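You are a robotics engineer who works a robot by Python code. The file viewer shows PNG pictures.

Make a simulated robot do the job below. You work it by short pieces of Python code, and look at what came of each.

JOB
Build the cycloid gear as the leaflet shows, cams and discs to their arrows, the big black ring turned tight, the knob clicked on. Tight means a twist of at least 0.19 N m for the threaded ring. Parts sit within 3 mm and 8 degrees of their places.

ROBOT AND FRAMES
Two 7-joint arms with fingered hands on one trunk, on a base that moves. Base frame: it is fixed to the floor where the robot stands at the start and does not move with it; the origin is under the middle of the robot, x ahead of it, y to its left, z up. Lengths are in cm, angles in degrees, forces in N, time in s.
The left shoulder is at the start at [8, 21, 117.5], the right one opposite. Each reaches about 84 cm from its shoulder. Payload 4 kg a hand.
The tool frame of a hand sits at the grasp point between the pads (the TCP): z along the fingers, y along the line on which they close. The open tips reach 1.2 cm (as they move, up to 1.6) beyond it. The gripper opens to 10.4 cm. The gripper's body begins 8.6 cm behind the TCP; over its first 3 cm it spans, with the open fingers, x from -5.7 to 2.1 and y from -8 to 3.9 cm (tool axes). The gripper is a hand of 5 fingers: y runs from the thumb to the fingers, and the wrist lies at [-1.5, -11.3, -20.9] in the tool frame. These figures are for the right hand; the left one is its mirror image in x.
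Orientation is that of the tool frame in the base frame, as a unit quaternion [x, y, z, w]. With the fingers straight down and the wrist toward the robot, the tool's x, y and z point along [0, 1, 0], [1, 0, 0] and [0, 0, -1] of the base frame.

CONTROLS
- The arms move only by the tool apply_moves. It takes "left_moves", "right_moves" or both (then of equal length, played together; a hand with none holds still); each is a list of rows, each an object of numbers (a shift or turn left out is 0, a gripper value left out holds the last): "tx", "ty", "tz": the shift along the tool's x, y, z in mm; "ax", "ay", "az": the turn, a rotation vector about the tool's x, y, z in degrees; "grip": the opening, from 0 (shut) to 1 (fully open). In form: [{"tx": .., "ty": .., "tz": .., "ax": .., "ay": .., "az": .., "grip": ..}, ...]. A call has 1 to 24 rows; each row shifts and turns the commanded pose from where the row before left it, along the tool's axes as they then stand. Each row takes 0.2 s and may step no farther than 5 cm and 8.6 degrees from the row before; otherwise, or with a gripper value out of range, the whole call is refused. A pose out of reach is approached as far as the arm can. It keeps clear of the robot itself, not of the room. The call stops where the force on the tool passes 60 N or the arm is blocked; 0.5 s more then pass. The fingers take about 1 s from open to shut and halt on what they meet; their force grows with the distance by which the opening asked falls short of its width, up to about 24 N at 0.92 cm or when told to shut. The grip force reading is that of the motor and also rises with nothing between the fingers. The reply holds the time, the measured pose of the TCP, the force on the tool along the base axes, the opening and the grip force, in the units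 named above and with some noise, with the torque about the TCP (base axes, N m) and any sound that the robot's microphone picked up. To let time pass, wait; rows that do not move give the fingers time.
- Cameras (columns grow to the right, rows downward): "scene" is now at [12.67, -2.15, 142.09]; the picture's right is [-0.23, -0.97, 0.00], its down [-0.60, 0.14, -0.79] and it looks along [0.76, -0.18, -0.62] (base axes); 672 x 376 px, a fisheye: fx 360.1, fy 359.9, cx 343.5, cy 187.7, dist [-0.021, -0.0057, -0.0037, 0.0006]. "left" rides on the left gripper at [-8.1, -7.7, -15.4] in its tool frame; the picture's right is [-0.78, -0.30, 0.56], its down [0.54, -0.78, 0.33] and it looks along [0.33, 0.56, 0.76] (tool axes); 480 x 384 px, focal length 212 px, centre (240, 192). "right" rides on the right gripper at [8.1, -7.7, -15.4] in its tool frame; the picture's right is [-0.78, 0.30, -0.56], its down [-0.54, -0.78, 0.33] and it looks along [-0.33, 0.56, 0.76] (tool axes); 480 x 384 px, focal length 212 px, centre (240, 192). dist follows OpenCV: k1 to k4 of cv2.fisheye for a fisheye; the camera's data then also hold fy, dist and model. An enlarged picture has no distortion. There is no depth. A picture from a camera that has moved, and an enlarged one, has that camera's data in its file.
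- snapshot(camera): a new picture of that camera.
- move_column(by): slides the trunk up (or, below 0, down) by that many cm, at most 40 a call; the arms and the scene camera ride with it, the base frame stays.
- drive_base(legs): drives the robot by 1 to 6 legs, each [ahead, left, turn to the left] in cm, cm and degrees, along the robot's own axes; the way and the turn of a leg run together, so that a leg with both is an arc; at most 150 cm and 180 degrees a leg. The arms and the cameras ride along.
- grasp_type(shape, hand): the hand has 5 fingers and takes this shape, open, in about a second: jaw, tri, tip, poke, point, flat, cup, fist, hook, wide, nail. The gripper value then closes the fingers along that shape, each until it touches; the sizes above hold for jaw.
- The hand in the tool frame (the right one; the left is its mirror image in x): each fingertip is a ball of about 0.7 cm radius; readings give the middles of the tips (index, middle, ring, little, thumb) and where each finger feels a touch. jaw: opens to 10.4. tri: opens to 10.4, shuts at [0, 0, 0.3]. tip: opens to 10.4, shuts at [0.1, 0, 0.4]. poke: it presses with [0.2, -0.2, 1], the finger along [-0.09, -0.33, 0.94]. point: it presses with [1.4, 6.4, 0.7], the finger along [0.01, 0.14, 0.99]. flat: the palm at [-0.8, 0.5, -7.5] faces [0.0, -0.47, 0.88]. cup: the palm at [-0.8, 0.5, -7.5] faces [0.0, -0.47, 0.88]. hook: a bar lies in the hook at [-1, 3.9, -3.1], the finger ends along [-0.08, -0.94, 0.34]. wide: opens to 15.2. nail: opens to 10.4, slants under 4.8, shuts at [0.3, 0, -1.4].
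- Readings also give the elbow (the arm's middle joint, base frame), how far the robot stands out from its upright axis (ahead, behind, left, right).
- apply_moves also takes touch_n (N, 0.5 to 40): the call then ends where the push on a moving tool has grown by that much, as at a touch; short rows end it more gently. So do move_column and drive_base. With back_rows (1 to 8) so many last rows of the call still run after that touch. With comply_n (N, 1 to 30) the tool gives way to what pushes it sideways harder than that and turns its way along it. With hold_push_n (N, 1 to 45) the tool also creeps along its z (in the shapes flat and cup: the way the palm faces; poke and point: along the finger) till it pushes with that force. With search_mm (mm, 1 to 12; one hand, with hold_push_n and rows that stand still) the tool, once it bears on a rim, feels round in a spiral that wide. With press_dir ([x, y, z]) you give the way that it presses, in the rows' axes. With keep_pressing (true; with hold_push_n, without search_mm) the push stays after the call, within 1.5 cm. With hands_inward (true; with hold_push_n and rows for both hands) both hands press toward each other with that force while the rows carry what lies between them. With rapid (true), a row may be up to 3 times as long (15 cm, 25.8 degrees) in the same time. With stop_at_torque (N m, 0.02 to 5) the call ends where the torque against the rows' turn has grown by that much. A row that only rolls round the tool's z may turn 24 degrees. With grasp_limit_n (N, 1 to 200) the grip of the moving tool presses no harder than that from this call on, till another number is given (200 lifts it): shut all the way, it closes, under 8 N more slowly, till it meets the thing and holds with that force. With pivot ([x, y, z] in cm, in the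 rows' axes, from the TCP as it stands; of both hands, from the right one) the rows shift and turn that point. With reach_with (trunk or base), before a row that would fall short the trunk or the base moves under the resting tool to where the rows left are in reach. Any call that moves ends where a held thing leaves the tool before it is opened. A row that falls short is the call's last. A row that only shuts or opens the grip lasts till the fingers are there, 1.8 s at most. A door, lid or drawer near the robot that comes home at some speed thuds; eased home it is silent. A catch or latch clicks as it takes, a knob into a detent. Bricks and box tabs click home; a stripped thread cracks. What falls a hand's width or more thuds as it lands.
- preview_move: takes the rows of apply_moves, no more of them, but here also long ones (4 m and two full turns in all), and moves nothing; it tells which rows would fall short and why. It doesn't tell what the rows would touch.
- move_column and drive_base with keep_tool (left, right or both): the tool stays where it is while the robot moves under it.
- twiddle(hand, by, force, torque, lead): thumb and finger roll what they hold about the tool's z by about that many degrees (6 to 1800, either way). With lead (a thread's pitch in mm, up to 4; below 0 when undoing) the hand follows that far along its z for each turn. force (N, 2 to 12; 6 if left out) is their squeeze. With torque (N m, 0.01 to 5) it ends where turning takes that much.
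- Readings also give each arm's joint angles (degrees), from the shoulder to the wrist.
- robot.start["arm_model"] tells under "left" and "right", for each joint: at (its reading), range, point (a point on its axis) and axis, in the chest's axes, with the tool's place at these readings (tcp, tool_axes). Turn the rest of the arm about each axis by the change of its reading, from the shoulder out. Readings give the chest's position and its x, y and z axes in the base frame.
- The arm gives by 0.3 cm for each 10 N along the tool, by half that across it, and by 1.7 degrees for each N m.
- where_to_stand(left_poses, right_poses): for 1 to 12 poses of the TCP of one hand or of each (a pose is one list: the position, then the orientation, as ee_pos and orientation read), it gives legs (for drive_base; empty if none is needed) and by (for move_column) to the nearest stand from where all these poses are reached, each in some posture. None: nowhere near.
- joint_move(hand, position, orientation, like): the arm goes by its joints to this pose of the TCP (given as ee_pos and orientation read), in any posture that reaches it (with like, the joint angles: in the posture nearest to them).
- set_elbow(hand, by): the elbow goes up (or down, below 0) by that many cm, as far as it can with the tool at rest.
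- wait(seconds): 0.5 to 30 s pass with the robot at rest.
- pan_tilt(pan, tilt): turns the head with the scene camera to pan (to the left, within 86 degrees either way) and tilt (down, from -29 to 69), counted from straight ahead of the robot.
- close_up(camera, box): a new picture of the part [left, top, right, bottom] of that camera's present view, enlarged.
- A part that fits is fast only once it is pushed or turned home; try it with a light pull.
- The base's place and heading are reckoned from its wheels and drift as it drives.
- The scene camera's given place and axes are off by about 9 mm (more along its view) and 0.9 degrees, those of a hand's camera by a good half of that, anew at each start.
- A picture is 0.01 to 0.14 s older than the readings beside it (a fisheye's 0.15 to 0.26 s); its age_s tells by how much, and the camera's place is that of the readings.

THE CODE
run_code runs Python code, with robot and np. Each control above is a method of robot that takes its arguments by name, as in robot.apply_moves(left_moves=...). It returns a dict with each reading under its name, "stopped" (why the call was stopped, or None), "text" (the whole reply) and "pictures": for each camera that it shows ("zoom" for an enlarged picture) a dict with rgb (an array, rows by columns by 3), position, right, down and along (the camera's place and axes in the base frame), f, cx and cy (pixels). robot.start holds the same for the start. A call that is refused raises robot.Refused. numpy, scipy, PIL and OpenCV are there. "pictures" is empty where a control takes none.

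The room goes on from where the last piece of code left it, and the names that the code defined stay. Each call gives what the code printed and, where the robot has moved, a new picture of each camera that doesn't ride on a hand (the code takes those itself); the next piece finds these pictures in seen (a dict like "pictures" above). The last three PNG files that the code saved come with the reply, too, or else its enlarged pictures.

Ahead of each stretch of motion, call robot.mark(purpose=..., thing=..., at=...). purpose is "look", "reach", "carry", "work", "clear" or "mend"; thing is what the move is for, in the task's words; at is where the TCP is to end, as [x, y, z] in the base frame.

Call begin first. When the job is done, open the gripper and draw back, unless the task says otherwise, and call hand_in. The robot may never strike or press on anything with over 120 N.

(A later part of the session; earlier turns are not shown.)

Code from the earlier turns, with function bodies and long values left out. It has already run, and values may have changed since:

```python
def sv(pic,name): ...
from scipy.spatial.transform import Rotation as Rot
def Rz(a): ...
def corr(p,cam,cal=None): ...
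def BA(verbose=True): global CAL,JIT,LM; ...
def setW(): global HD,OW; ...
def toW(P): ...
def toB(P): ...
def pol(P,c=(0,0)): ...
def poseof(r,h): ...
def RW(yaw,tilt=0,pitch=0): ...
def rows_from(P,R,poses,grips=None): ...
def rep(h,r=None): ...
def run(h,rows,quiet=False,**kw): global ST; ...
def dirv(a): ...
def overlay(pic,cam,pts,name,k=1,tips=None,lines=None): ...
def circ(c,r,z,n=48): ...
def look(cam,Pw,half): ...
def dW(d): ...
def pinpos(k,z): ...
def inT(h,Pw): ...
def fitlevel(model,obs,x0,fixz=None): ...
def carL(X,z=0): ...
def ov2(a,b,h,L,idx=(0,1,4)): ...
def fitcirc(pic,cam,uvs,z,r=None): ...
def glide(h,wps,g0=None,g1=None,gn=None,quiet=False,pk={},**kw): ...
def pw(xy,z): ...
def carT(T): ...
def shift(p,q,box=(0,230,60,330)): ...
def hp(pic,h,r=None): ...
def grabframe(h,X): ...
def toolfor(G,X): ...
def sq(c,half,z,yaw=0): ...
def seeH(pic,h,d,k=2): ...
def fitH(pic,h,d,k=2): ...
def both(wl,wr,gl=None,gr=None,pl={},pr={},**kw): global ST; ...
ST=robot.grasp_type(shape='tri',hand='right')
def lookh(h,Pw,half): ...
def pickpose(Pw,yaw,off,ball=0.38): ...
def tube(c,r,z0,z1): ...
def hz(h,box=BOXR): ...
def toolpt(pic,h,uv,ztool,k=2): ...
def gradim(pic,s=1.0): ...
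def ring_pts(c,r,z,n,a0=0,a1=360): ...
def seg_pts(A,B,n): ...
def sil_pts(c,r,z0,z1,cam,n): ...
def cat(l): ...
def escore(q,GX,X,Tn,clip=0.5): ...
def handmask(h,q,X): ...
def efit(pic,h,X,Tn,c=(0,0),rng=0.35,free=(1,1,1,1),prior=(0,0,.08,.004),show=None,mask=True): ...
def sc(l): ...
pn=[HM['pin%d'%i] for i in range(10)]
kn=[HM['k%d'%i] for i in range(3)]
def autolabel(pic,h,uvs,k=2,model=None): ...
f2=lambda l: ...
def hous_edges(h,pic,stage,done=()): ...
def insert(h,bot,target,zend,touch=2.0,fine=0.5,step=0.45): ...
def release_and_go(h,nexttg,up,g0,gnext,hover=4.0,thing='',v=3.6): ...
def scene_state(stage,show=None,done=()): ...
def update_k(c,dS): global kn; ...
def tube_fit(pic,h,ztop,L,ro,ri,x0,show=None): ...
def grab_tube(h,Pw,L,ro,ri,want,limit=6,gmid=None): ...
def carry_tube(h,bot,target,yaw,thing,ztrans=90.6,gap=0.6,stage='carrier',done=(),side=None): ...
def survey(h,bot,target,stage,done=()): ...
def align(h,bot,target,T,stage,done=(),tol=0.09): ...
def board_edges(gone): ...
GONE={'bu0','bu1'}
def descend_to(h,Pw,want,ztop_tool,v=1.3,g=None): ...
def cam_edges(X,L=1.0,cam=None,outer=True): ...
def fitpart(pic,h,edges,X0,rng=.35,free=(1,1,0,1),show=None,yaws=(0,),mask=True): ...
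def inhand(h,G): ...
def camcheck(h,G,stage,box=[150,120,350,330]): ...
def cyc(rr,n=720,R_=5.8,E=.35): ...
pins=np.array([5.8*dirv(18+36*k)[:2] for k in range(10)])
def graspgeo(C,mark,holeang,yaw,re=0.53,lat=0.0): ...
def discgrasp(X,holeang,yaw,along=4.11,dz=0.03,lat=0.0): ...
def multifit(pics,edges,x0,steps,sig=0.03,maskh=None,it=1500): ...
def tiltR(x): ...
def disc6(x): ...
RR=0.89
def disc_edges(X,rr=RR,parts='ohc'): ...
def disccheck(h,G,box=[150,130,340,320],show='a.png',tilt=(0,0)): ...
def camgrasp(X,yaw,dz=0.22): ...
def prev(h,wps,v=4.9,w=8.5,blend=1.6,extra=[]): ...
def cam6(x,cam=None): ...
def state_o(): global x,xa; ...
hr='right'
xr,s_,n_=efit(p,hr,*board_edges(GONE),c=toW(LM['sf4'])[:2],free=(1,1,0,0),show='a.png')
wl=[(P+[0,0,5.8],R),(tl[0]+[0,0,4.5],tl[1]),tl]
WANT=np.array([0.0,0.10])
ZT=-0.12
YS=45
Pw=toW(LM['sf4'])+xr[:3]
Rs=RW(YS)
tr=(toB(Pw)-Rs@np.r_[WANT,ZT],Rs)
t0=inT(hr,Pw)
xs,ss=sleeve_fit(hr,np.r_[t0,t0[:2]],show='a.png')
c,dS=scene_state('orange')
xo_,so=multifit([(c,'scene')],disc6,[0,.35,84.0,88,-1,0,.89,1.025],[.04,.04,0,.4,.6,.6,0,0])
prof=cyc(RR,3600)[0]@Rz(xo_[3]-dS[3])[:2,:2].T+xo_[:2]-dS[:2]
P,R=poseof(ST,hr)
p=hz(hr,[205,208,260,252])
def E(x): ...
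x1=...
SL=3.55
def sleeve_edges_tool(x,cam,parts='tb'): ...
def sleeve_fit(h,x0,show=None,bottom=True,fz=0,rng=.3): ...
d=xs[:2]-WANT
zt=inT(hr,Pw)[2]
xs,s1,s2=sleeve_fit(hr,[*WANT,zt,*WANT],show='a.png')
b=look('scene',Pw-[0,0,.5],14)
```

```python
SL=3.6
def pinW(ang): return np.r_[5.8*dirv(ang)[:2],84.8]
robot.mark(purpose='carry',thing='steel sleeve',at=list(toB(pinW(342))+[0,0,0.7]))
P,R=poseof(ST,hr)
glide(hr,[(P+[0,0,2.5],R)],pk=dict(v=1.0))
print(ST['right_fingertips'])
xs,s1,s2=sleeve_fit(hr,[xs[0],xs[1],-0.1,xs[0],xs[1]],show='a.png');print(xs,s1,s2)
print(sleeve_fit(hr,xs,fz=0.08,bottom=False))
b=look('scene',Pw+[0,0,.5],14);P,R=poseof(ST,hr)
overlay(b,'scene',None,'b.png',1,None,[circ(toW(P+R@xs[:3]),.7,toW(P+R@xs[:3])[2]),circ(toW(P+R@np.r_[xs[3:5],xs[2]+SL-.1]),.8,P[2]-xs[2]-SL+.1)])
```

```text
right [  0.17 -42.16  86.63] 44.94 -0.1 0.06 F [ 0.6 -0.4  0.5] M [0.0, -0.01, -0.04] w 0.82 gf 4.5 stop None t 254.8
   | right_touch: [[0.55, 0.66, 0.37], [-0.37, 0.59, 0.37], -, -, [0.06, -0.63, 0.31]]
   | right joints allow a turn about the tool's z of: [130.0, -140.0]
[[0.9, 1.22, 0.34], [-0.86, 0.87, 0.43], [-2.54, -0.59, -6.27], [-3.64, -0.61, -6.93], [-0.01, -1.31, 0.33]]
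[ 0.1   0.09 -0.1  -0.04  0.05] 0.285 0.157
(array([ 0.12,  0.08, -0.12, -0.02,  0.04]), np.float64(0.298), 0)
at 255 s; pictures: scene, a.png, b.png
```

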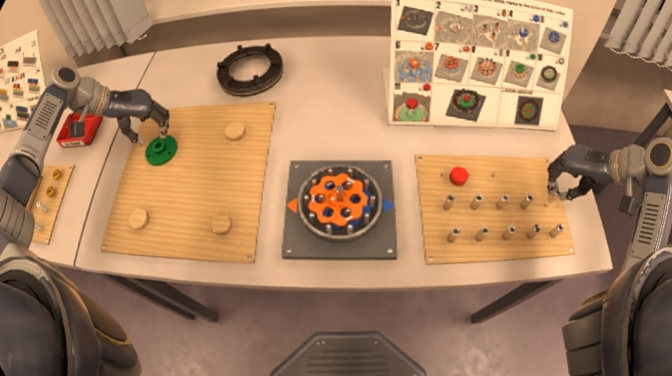

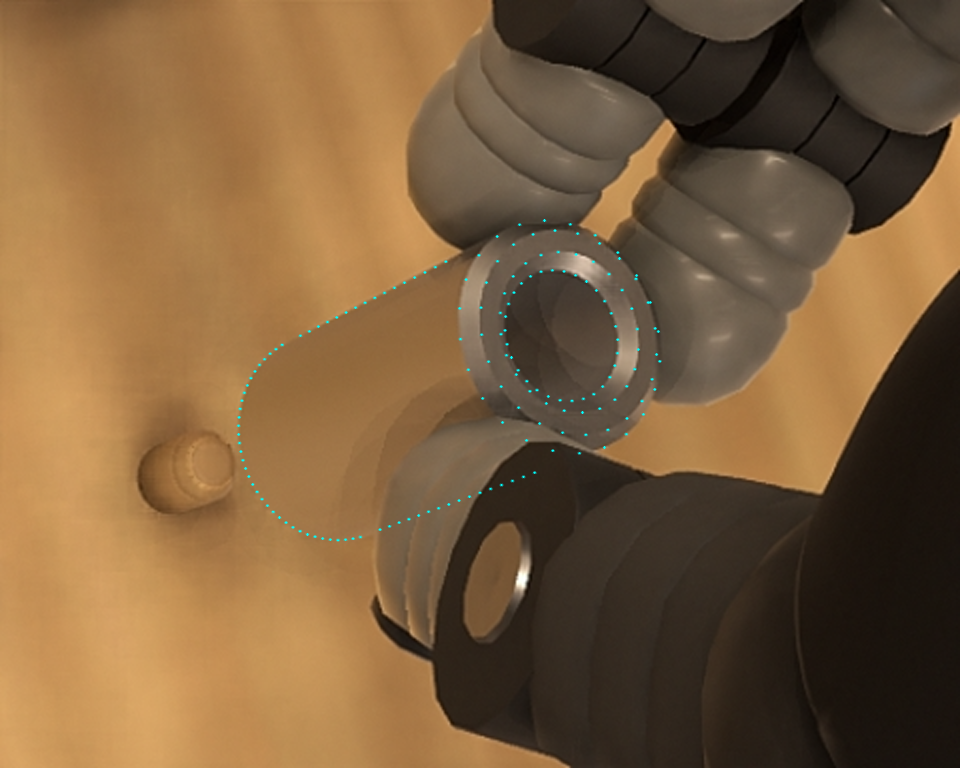

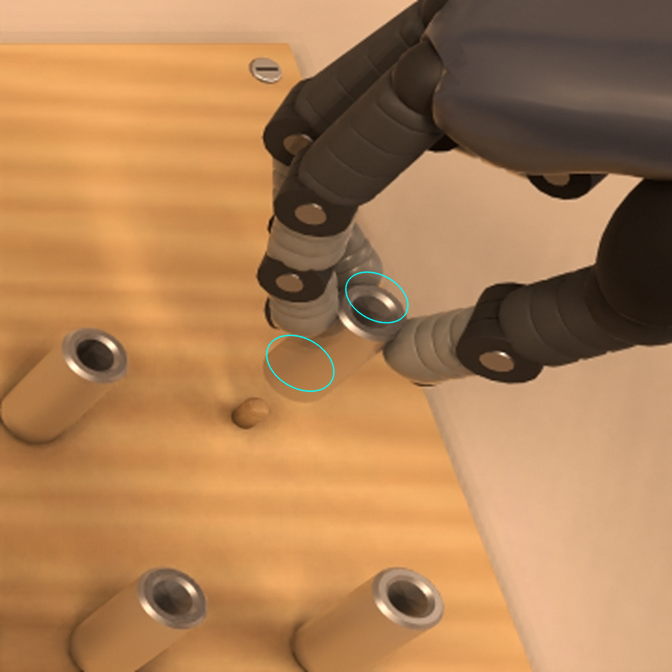

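```python
DONE=[];GONE.add('sf4')
def pidx(ang): return int(round((18-ang)/36))%10
def hous_edges2(h,pic,skip=None):
    cam=toW(corr(pic,h)['position']);l=[]
    for ang in range(18,360,36):
        p_=pn[pidx(ang)]
        if ang in DONE: l+=[ring_pts(p_,.7,ZSL,16),ring_pts(p_,.55,ZSL,12)]
        elif ang!=skip: l+=[ring_pts(p_,.315,p_[2],16),sil_pts(p_,.41,84.1,84.6,cam,5)]
    for p_ in kn: l+=[ring_pts(p_,.24,p_[2],10)]
    l+=[ring_pts((0,0),6.92,83.77,70),ring_pts((0,0),7.46,83.77,70)]
    return cat(l)
ZSL=85.04
def botof(xs): return np.r_[xs[3:5],xs[2]+SL]
def sl_carry(xs,ang,lift=True):
    T=pn[pidx(ang)];Rg=RW(YS);tg=(toB(T+[0,0,0.55])-Rg@botof(xs),Rg);P,R=poseof(ST,hr)
    A,B=toW(P)[:2],toW(tg[0])[:2];t=np.clip(-A@(B-A)/((B-A)@(B-A)),0,1);near=np.linalg.norm(A+t*(B-A))
    zt=90.2 if near>4.5 else 92.3
    wps=[(np.r_[P[:2],max(P[2]+.5,89.0)],R),(np.r_[P[:2]+.3*(tg[0][:2]-P[:2]),zt],Rg),(np.r_[tg[0][:2]+(P[:2]-tg[0][:2])/np.linalg.norm(P[:2]-tg[0][:2])*1.2,zt],Rg),tg]
    robot.mark(purpose='carry',thing='steel sleeve',at=list(tg[0]-[0,0,3.2]))
    glide(hr,wps,pk=dict(v=3.6,blend=1.8),quiet=True)
def sl_survey(xs,ang,show=True):
    xs2,s1,s2=sleeve_fit(hr,[xs[0],xs[1],xs[2],xs[0],xs[1]],show='a.png' if show else None,rng=.2)
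    p=hz(hr,[120,110,340,340]);x,s_,n_=efit(p,hr,*hous_edges2(hr,p),rng=.3,show='b.png' if show else None)
    T=Rz(x[3])@np.r_[pn[pidx(ang)][:2],0]+[0,0,84.8]+x[:3];P,R=poseof(ST,hr);B=toW(P+R@botof(xs2))
    print('sleeve',xs2,s1,s2,'dH',x,s_,n_,'offset',T-B,'w',ST['right_gripper_width']);return xs2,T,T-B
print([pol(pn[pidx(a_)]) for a_ in(18,54,342)])
sl_carry(xs,342);rep(hr)
xs,T,off=sl_survey(xs,342)
c=look('scene',pinW(342)+[0,0,1],14);sv(c,'c.png')
```

```text
[(5.79, 18.0), (5.81, 54.1), (5.79, -18.2)]
right [ 5.43 -1.74 88.73] 44.94 -0.1 0.06 F [ 0.3 -0.1 -1.1] M [-0.02, 0.02, -0.05] w 0.78 gf 4.4 stop None t 258.8
   | right_touch: [[0.61, 0.61, 0.46], [-0.41, 0.63, 0.4], -, -, [0.08, -0.76, 0.37]]
   | right joints allow a turn about the tool's z of: [70.0, -180.0]
sleeve [ 0.12  0.12 -0.1  -0.05  0.01] 0.321 0.286 dH [ 0.13 -0.03 -0.01 -0.08] 0.438 335 offset [ 0.14 -0.08 -0.44] w 0.78
at 259 s; pictures: scene, a.png, b.png, c.png
```

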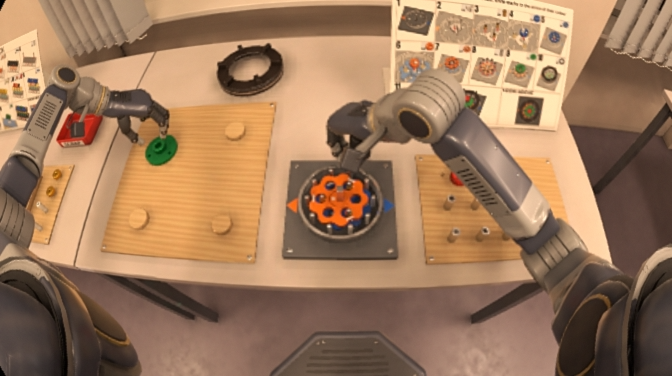

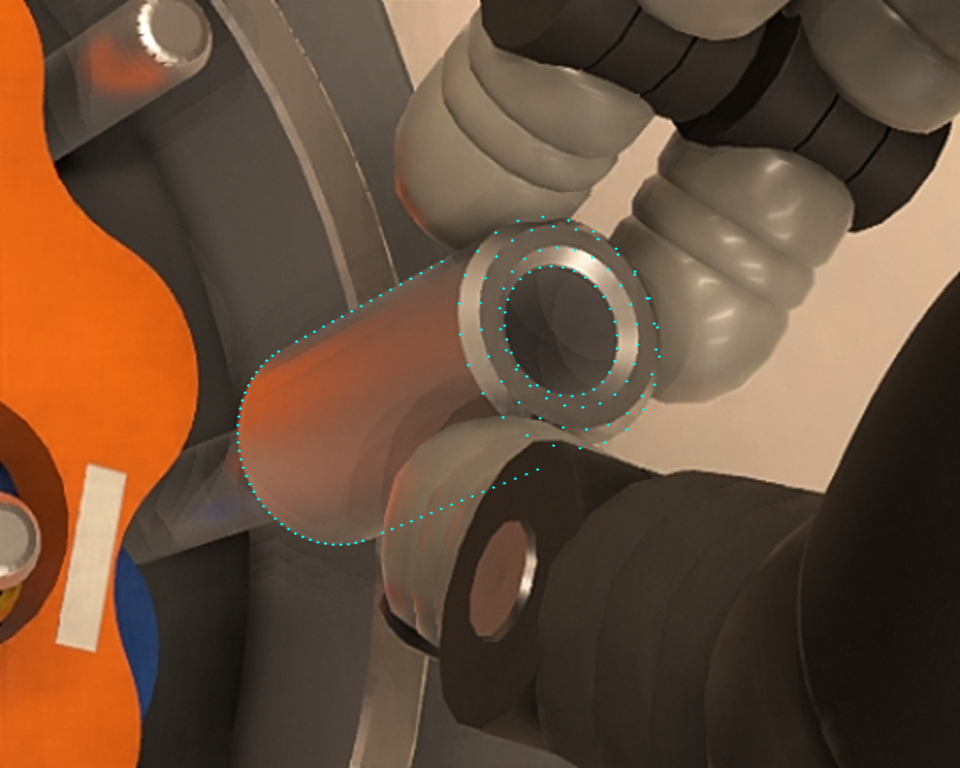

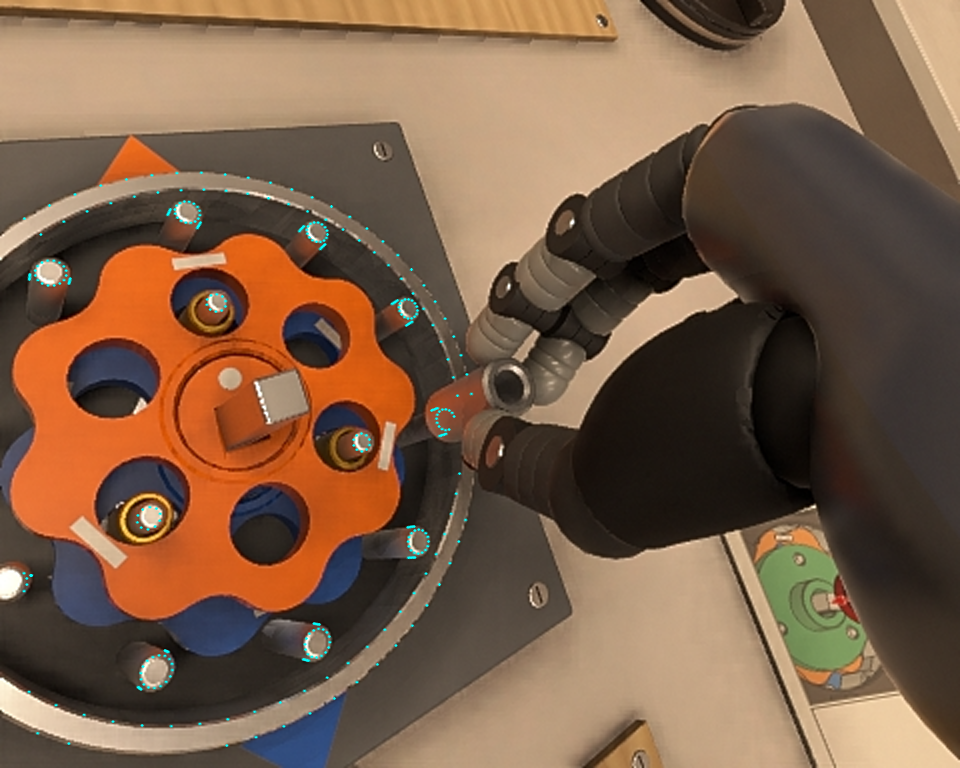

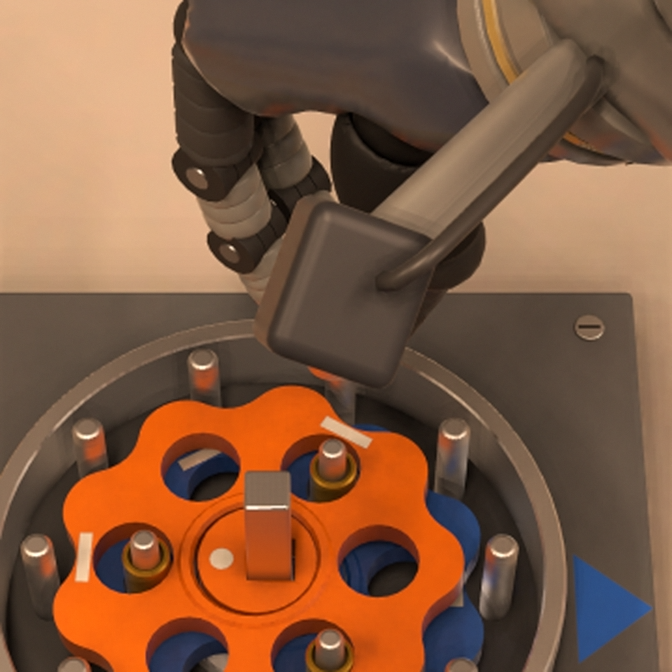

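```python
def sl_pose(xs,Bw,frac=1.0):
    """tool pose that puts the sleeve's bottom at Bw (W), axis upright"""
    P,R=poseof(ST,hr);ax=R@(botof(xs)-xs[:3]);ax/=np.linalg.norm(ax)
    R2=Rot.from_rotvec(frac*np.cross(ax,[0,0,-1])).as_matrix()@R
    return toB(Bw)-R2@botof(xs),R2
def sl_insert(xs,T,zend=82.15,touch=2.5):
    P,R=poseof(ST,hr);z=toW(P+R@botof(xs))[2];dz=T[2]-84.8;zs=[]
    z-=0.08;zs.append(z)
    while z>T[2]-0.45: z-=0.2;zs.append(z)
    while z>83.75+dz: z-=0.3;zs.append(z)
    while z>zend+dz+1e-6: z=max(zend+dz,z-0.4);zs.append(z)
    run(hr,rows_from(P,R,[sl_pose(xs,np.r_[T[:2],zz]) for zz in zs]),touch_n=touch,quiet=True)
    P,R=poseof(ST,hr);B=toW(P+R@botof(xs));print('bottom',B,'F',ST['right_contact_force'],'stop',(ST['stopped'] or '')[:40]);return B[2]-dz
zb=sl_insert(xs,T)
xs2,T2,off=sl_survey(xs,342)
```

```text
bottom [ 5.49 -1.75 82.4 ] F [0.3, -0.5, -0.3] stop stopped in row 12 (right hand): the forc
sleeve [ 0.11  0.2  -0.1  -0.2   0.15] 0.32 0.206 dH [0.05 0.09 0.02 0.12] 0.451 304 offset [-0.15  0.05  2.42] w 0.92
at 262 s; pictures: scene, a.png, b.png
```

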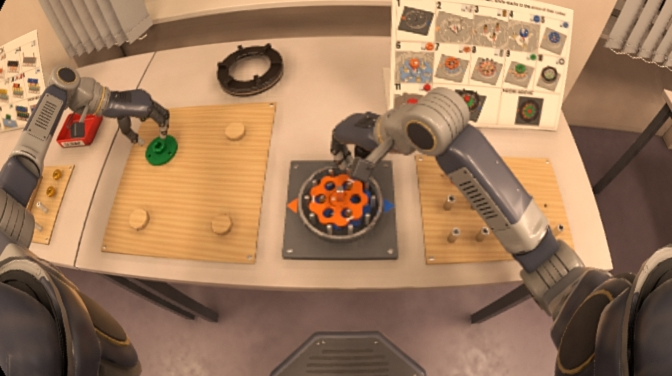

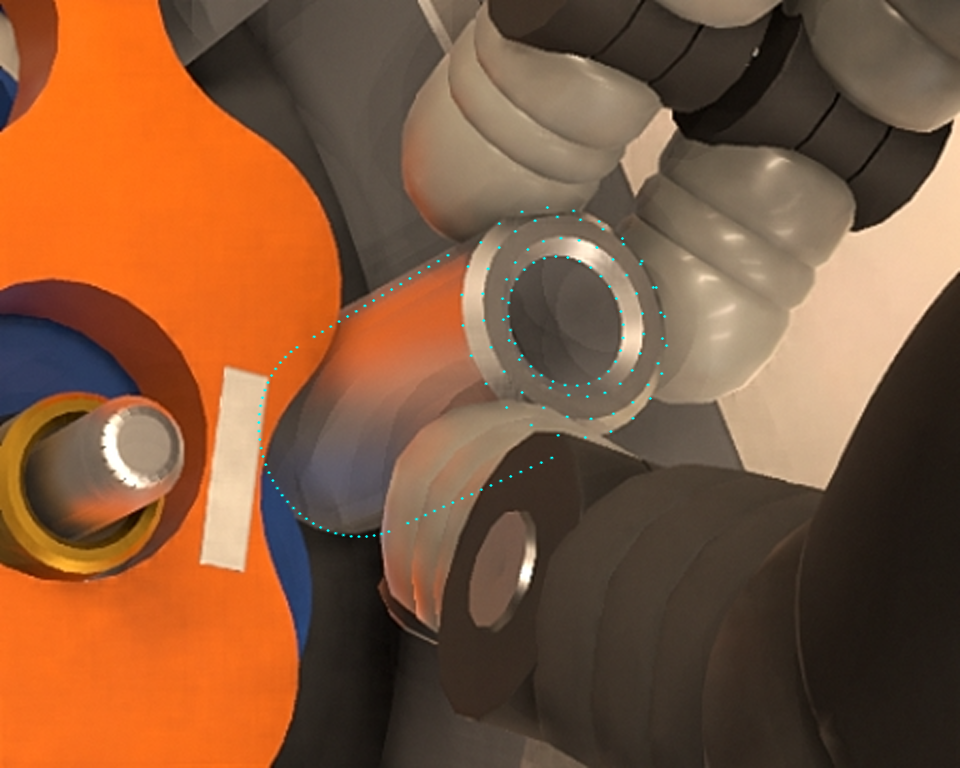

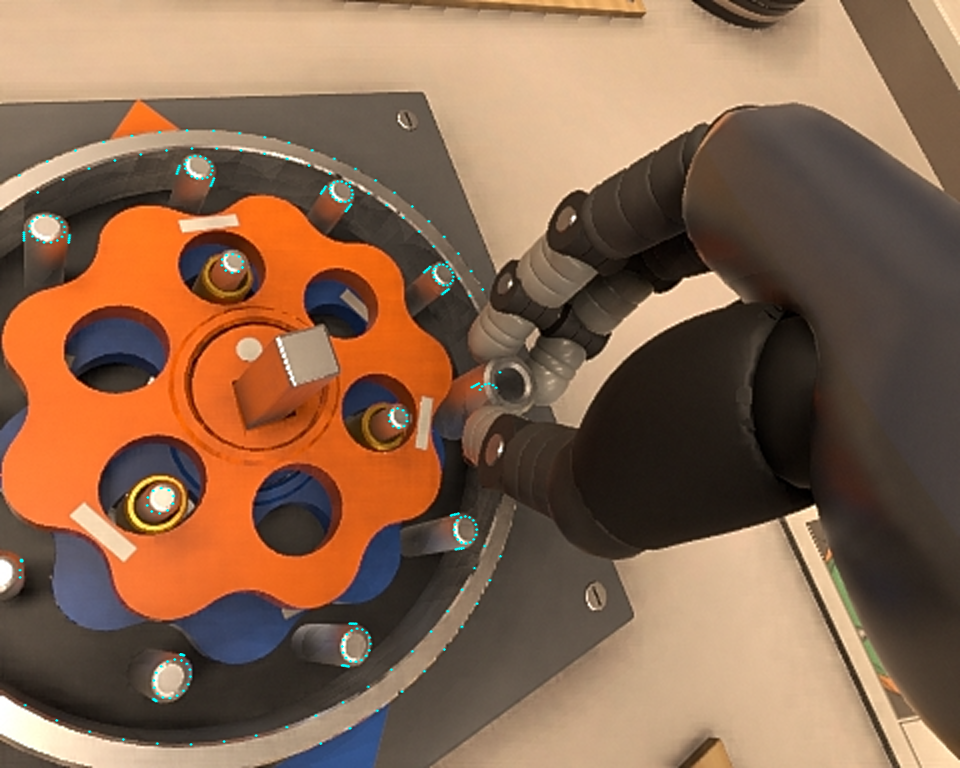

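```python
def sl_release(ang,nxt):
    P,R=poseof(ST,hr)
    robot.mark(purpose='clear',thing='steel sleeve',at=list(P+[0,0,2.5]))
    run(hr,[dict(grip=0.13),dict(grip=0.17)],quiet=True);DONE.append(ang)
    xs_,s1,s2=sleeve_fit(hr,inT(hr,np.r_[pn[pidx(ang)][:2],ZSL])[[0,1,2,0,1]],bottom=False,fz=0.08,rng=.3,show='c.png');P,R=poseof(ST,hr);tw=toW(P+R@xs_[:3]);print('released top',tw,s1)
    if nxt is None or abs(tw[2]-ZSL)>0.35 or s1<0.18: return False
    sl_go(nxt);return True
def sl_go(nxt):
    P,R=poseof(ST,hr);Rs=RW(YS);tg=(toB(toW(LM[nxt]))-Rs@np.r_[WANT,ZT],Rs)
    A,B=toW(P)[:2],toW(tg[0])[:2];t=np.clip(-A@(B-A)/((B-A)@(B-A)),0,1);near=np.linalg.norm(A+t*(B-A))
    zt=88.6 if near>5.0 else 90.4
    robot.mark(purpose='reach',thing='steel sleeve',at=list(tg[0]))
    wps=[(np.r_[P[:2],zt],Rs),(np.r_[P[:2]+.45*(tg[0][:2]-P[:2]),zt],Rs),(np.r_[tg[0][:2],87.8],Rs),tg]
    glide(hr,wps,0.17,0.27,gn=(3,-4),pk=dict(v=3.6,blend=1.5),quiet=True)
def sl_grab(name):
    Pw=toW(LM[name]);t0=inT(hr,Pw)
    xs,s1,s2=sleeve_fit(hr,[*t0,*t0[:2]],bottom=False,rng=.45,show='a.png');d=xs[:3]-np.r_[WANT,ZT];print('before',xs[:3],s1,'F',ST['right_contact_force'])
    if s1<0.18 or np.abs(d).max()>0.6: return None
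    run(hr,[dict(tx=round(d[0]*10,2),ty=round(d[1]*10,2),tz=round(d[2]*10,2),grip=0.2),dict(grip=0.0)],grasp_limit_n=6.5,quiet=True)
    zt=0.5*(inT(hr,Pw)[2]+ZT);xs,s1,s2=sleeve_fit(hr,[*WANT,zt,*WANT],show='a.png');print('held',xs,s1,s2,'w',ST['right_gripper_width'],'gf',ST['right_finger_force'],ST.get('right_touch'))
    if s1<0.18 or not 0.55<ST['right_gripper_width']<1.3: return None
    GONE.add(name);return xs
ok=sl_release(342,'sn4');print(ok)
if ok:
    rep(hr);xs=sl_grab('sn4')
    c,dS=scene_state('orange',done=[pidx(a_) for a_ in DONE]);sv(c,'b.png')
```

```text
released top [ 5.58 -1.7  85.  ] 0.373
True
right [ -6.66 -42.28  84.08] 45.04 -0.04 0.16 F [ 1.1 -0.5 -0.6] M [-0.01, 0.02, -0.04] w 2.79 gf 0.1 stop None t 267.0
   | right joints allow a turn about the tool's z of: [140.0, -150.0]
before [-0.    0.35 -0.19] 0.334 F [1.1, -0.5, -0.6]
held [ 0.11  0.13 -0.13 -0.06  0.08] 0.278 0.189 w 0.84 gf 6.0 [[0.62, 0.68, 0.41], [-0.55, 0.61, 0.43], None, None, [0.13, -0.64, 0.3]]
at 270 s; pictures: scene, c.png, a.png, b.png
```

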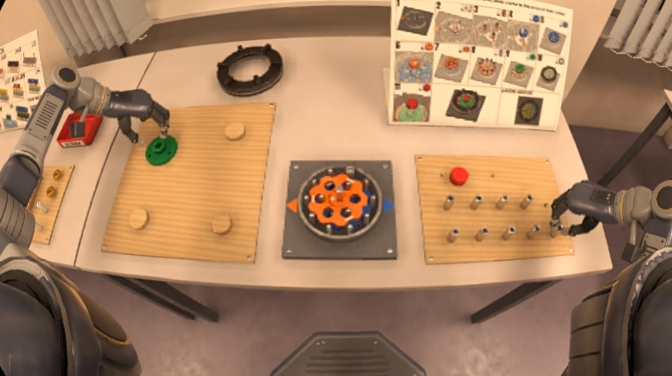

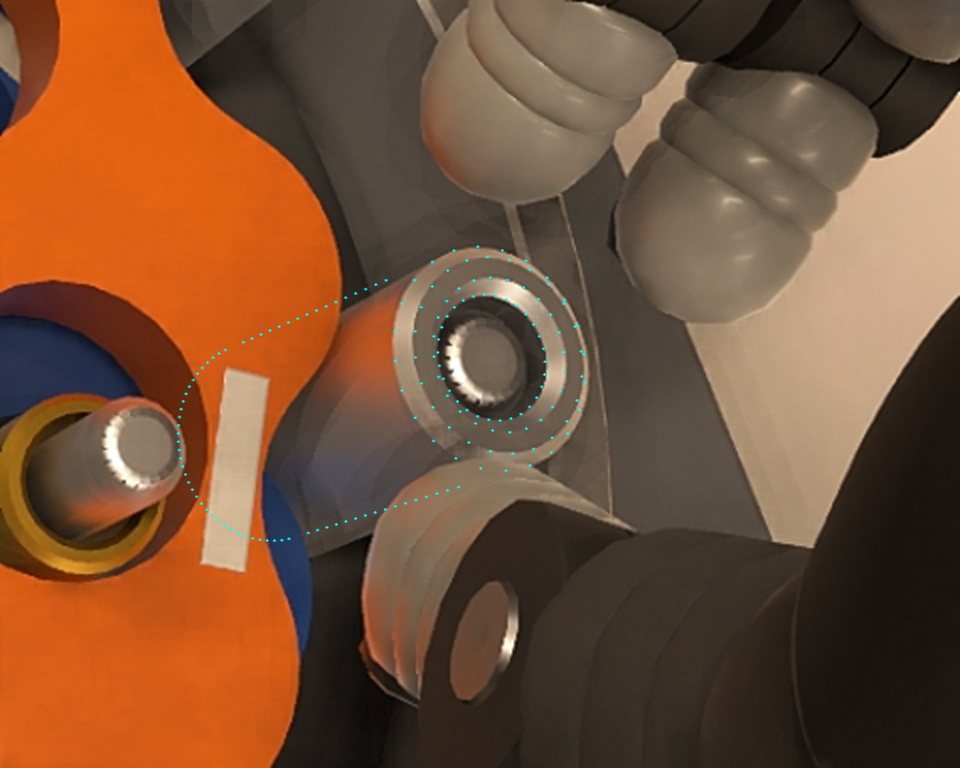

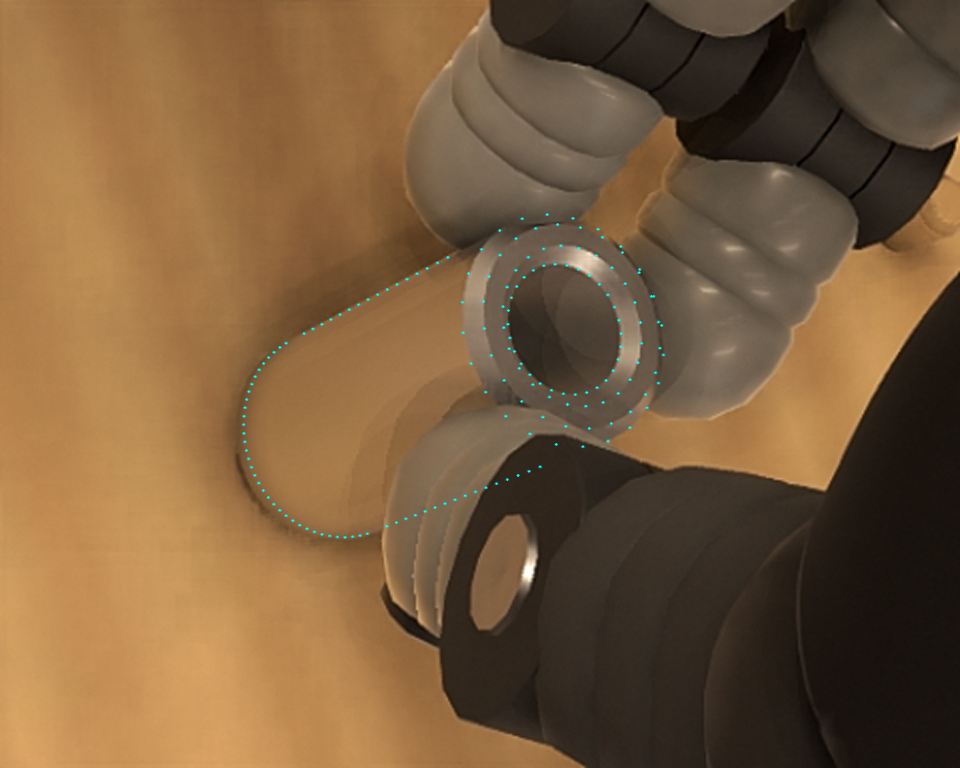

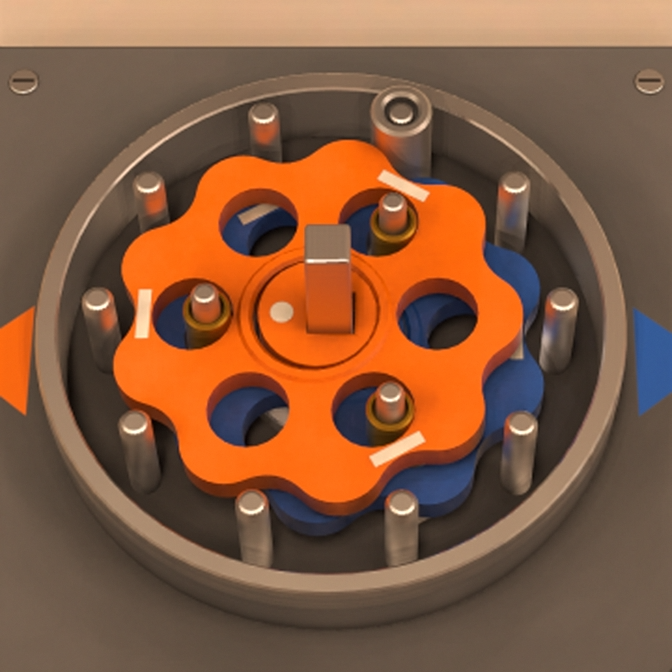

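```python
WANT=np.array([0.09,0.12])
def gaps():
    c,dS=scene_state('orange',done=[pidx(a_) for a_ in DONE])
    xo_,so=multifit([(c,'scene')],disc6,[0,.35,84.0,88.8,-2,0,.89,1.025],[.04,.04,0,.4,.6,.6,0,0])
    prof=cyc(RR,3600)[0]@Rz(xo_[3]-dS[3])[:2,:2].T+xo_[:2]-dS[:2]
    print('orange',xo_[:6],so,[(18+36*k,float(round(np.linalg.norm(prof-pins[k],axis=1).min(),2))) for k in range(10)]);return c
c=gaps()
sl_carry(xs,18)
xs,T,off=sl_survey(xs,18)
if np.linalg.norm(off[:2])<0.45 and -0.9<off[2]<-0.15:
    zb=sl_insert(xs,T,touch=3.0);xs2,T2,off=sl_survey(xs,18)
```

```text
orange [ 0.03  0.39 84.   88.76 -2.4   0.37] 0.471 [(18, 0.83), (54, 0.8), (90, 0.81), (126, 0.93), (162, 0.98), (198, 0.98), (234, 0.97), (270, 0.94), (306, 0.91), (342, 0.87)]
sleeve [ 0.07  0.07 -0.13  0.04 -0.05] 0.321 0.266 dH [-0.03 -0.05  0.11 -0.02] 0.432 246 offset [ 0.1  -0.28 -0.42] w 0.69
bottom [ 5.5   1.68 82.17] F [2.3, 0.1, -0.5] stop 
sleeve [ 0.1   0.1  -0.13  0.09 -0.  ] 0.324 0.146 dH [ 0.04 -0.07  0.03 -0.12] 0.447 202 offset [ 0.05 -0.04  2.65] w 0.96
at 277 s; pictures: scene, a.png, b.png
```

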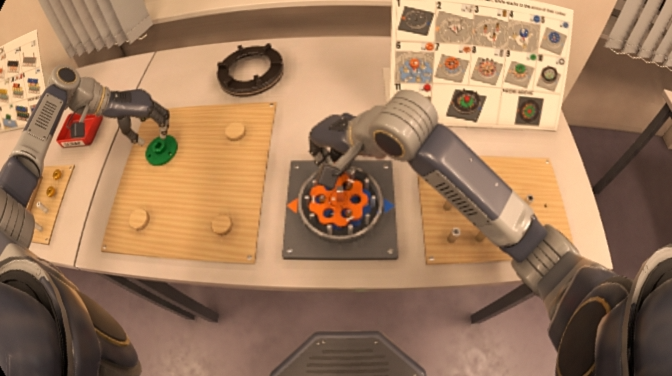

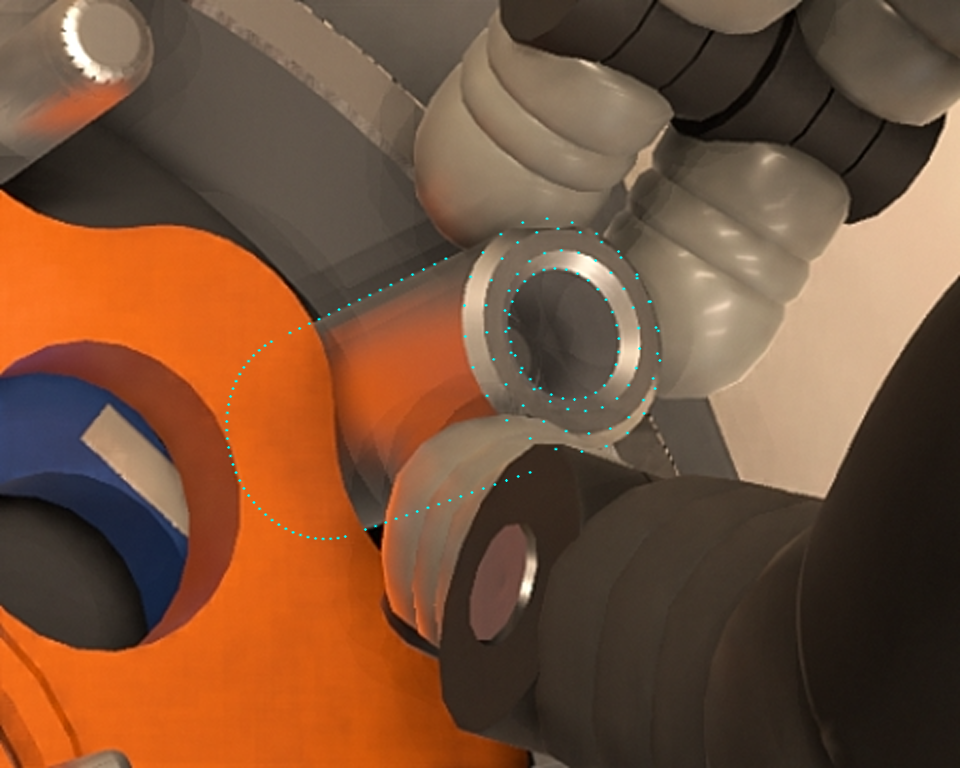

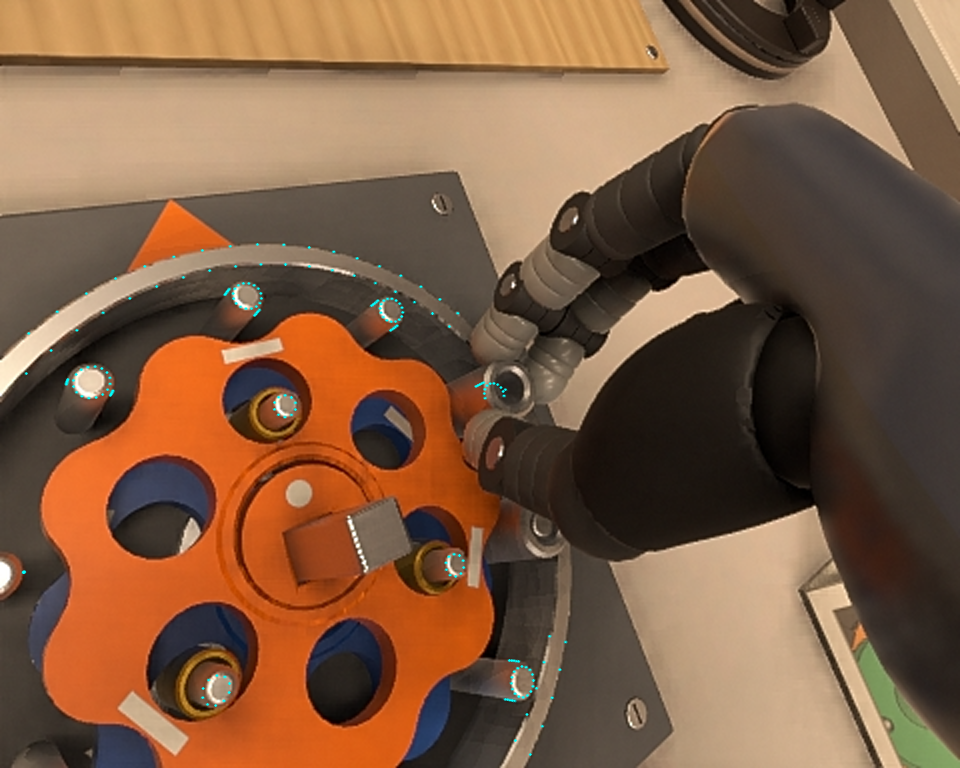

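```python
def cycle(prev_ang,name,ang):
    global xs,T,off,zb
    if not sl_release(prev_ang,name): print('RELEASE CHECK');return False
    xs=sl_grab(name)
    if xs is None: print('GRAB CHECK');return False
    sv(gaps(),'c.png')
    sl_carry(xs,ang)
    if ST['stopped']: rep(hr);print('CARRY STOP');return False
    xs,T,off=sl_survey(xs,ang)
    if not(np.linalg.norm(off[:2])<0.45 and -0.95<off[2]<-0.15): print('OFFSET CHECK');return False
    zb=sl_insert(xs,T,touch=3.0);sl_survey(xs,ang)
    if zb>82.7: print('NOT IN');return False
    return True
print(cycle(18,'sf3',54))
```

```text
released top [ 5.76  1.82 84.99] 0.405
before [ 0.09  0.36 -0.23] 0.351 F [0.8, 0.5, 1.2]
held [ 0.13  0.06 -0.07  0.11 -0.06] 0.317 0.195 w 0.78 gf 4.7 [[0.71, 0.66, 0.38], [-0.43, 0.48, 0.4], None, None, [0.11, -0.84, 0.33]]
orange [ 0.01  0.39 84.   88.95 -2.43  0.32] 0.47 [(18, 0.85), (54, 0.82), (90, 0.82), (126, 0.92), (162, 0.96), (198, 0.97), (234, 0.96), (270, 0.94), (306, 0.91), (342, 0.88)]
sleeve [ 0.11  0.08 -0.07  0.02 -0.11] 0.331 0.292 dH [ 0.13 -0.08  0.18 -0.29] 0.426 212 offset [-0.23 -0.05 -0.57] w 0.74
bottom [ 3.34  4.69 82.22] F [2.4, 1.0, 1.2] stop 
sleeve [ 0.15  0.11 -0.07 -0.03  0.08] 0.321 0.107 dH [-0.03  0.03  0.12 -0.18] 0.448 171 offset [-0.11 -0.06  2.69] w 0.6
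True
at 290 s; pictures: scene, c.png, a.png, b.png
```

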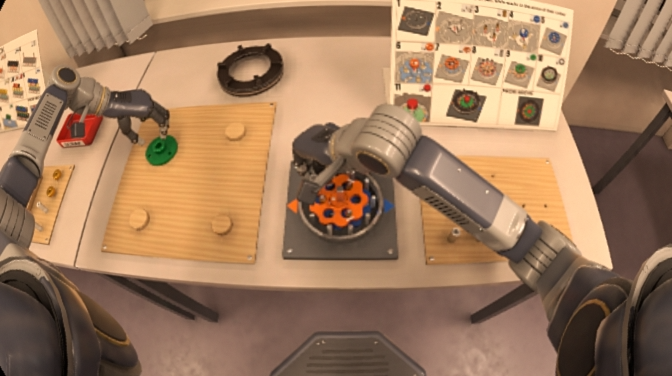

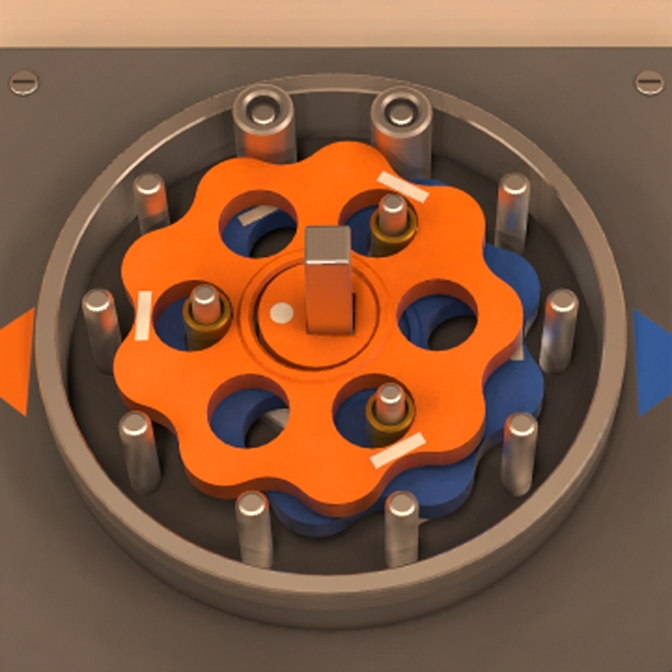

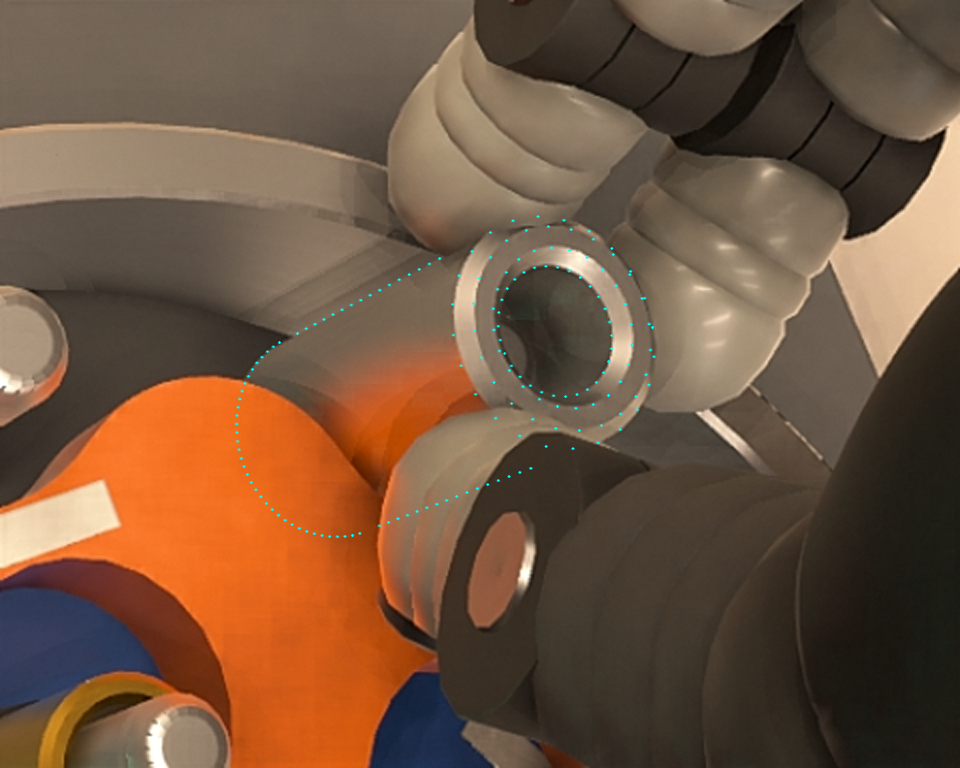

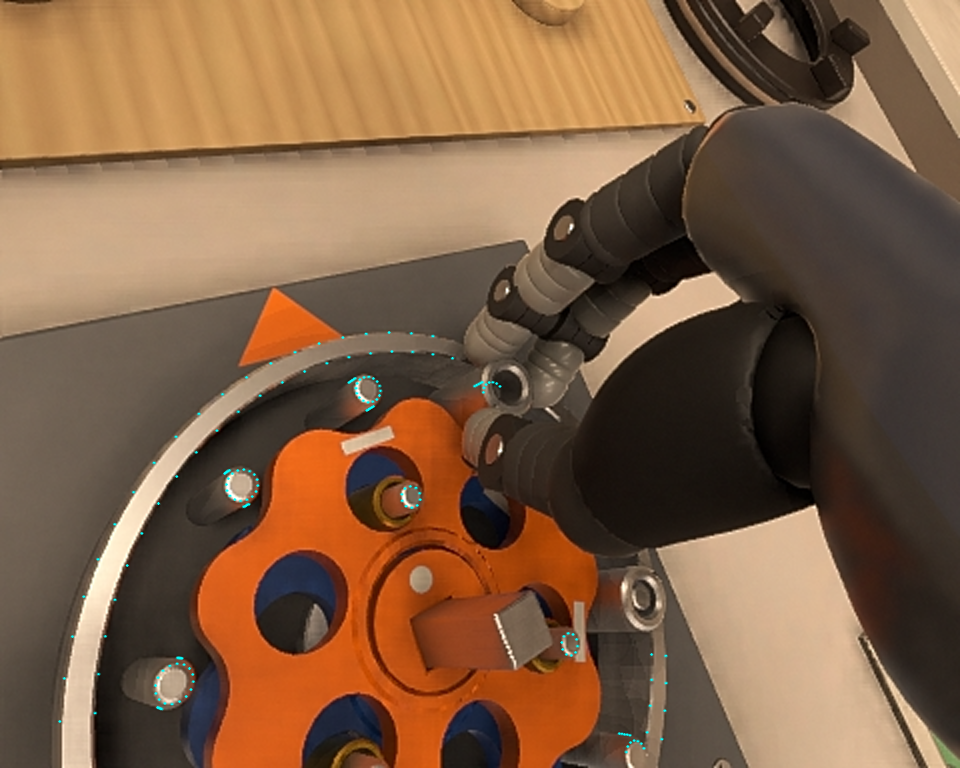

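```python
BIAS=np.array([0.0,0.2,-0.08])
def sl_go(nxt):
    P,R=poseof(ST,hr);Rs=RW(YS);tg=(toB(toW(LM[nxt]))-Rs@(np.r_[WANT,ZT]-BIAS),Rs)
    A,B=toW(P)[:2],toW(tg[0])[:2];t=np.clip(-A@(B-A)/((B-A)@(B-A)),0,1);near=np.linalg.norm(A+t*(B-A))
    zt=88.6 if near>5.0 else 90.6
    robot.mark(purpose='reach',thing='steel sleeve',at=list(tg[0]))
    wps=[(np.r_[P[:2],zt],Rs),(np.r_[P[:2]+.45*(tg[0][:2]-P[:2]),zt],Rs),(np.r_[tg[0][:2],87.8],Rs),tg]
    glide(hr,wps,0.17,0.27,gn=(3,-4),pk=dict(v=3.6,blend=1.5),quiet=True)
def sl_survey(xs,ang,show=True):
    xs2,s1,s2=sleeve_fit(hr,[xs[0],xs[1],xs[2],xs[0],xs[1]],show='a.png' if show else None,rng=.2)
    p=lookh(hr,np.r_[0.3*pn[pidx(ang)][:2],84.5],84);x,s_,n_=efit(p,hr,*hous_edges2(hr,p),c=pn[pidx(ang)][:2],rng=.3,show='b.png' if show else None)
    T=np.r_[pn[pidx(ang)][:2],84.8]+x[:3];P,R=poseof(ST,hr);B=toW(P+R@botof(xs2))
    print('sleeve',xs2,s1,s2,'dH',x,s_,n_,'offset',T-B,'w',ST['right_gripper_width']);return xs2,T,T-B
print(cycle(54,'sn3',90))
```

```text
released top [ 3.58  4.63 84.93] 0.398
before [ 0.04 -0.16  0.15] 0.31 F [0.2, -0.1, 0.5]
held [-0.09  0.07 -0.18 -0.01 -0.01] 0.277 0.181 w 0.9 gf 5.3 [[0.63, 0.63, 0.51], [-0.49, 0.58, 0.35], None, None, [-0.07, -0.83, 0.27]]
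orange [ 0.01  0.39 84.   89.32 -2.47  0.32] 0.47 [(18, 0.88), (54, 0.85), (90, 0.85), (126, 0.9), (162, 0.93), (198, 0.94), (234, 0.94), (270, 0.93), (306, 0.92), (342, 0.9)]
sleeve [-0.17  0.15 -0.18 -0.15 -0.09] 0.348 0.303 dH [ 0.1  -0.03  0.05 -0.31] 0.423 222 offset [-0.13 -0.03 -0.56] w 0.9
bottom [ 0.1   5.7  82.21] F [0.5, 0.4, 0.0] stop 
sleeve [-0.17  0.12 -0.18 -0.11 -0.01] 0.366 0.221 dH [ 0.02 -0.03  0.08 -0.29] 0.422 150 offset [-0.11 -0.    2.66] w 0.91
True
at 304 s; pictures: scene, c.png, a.png, b.png
```

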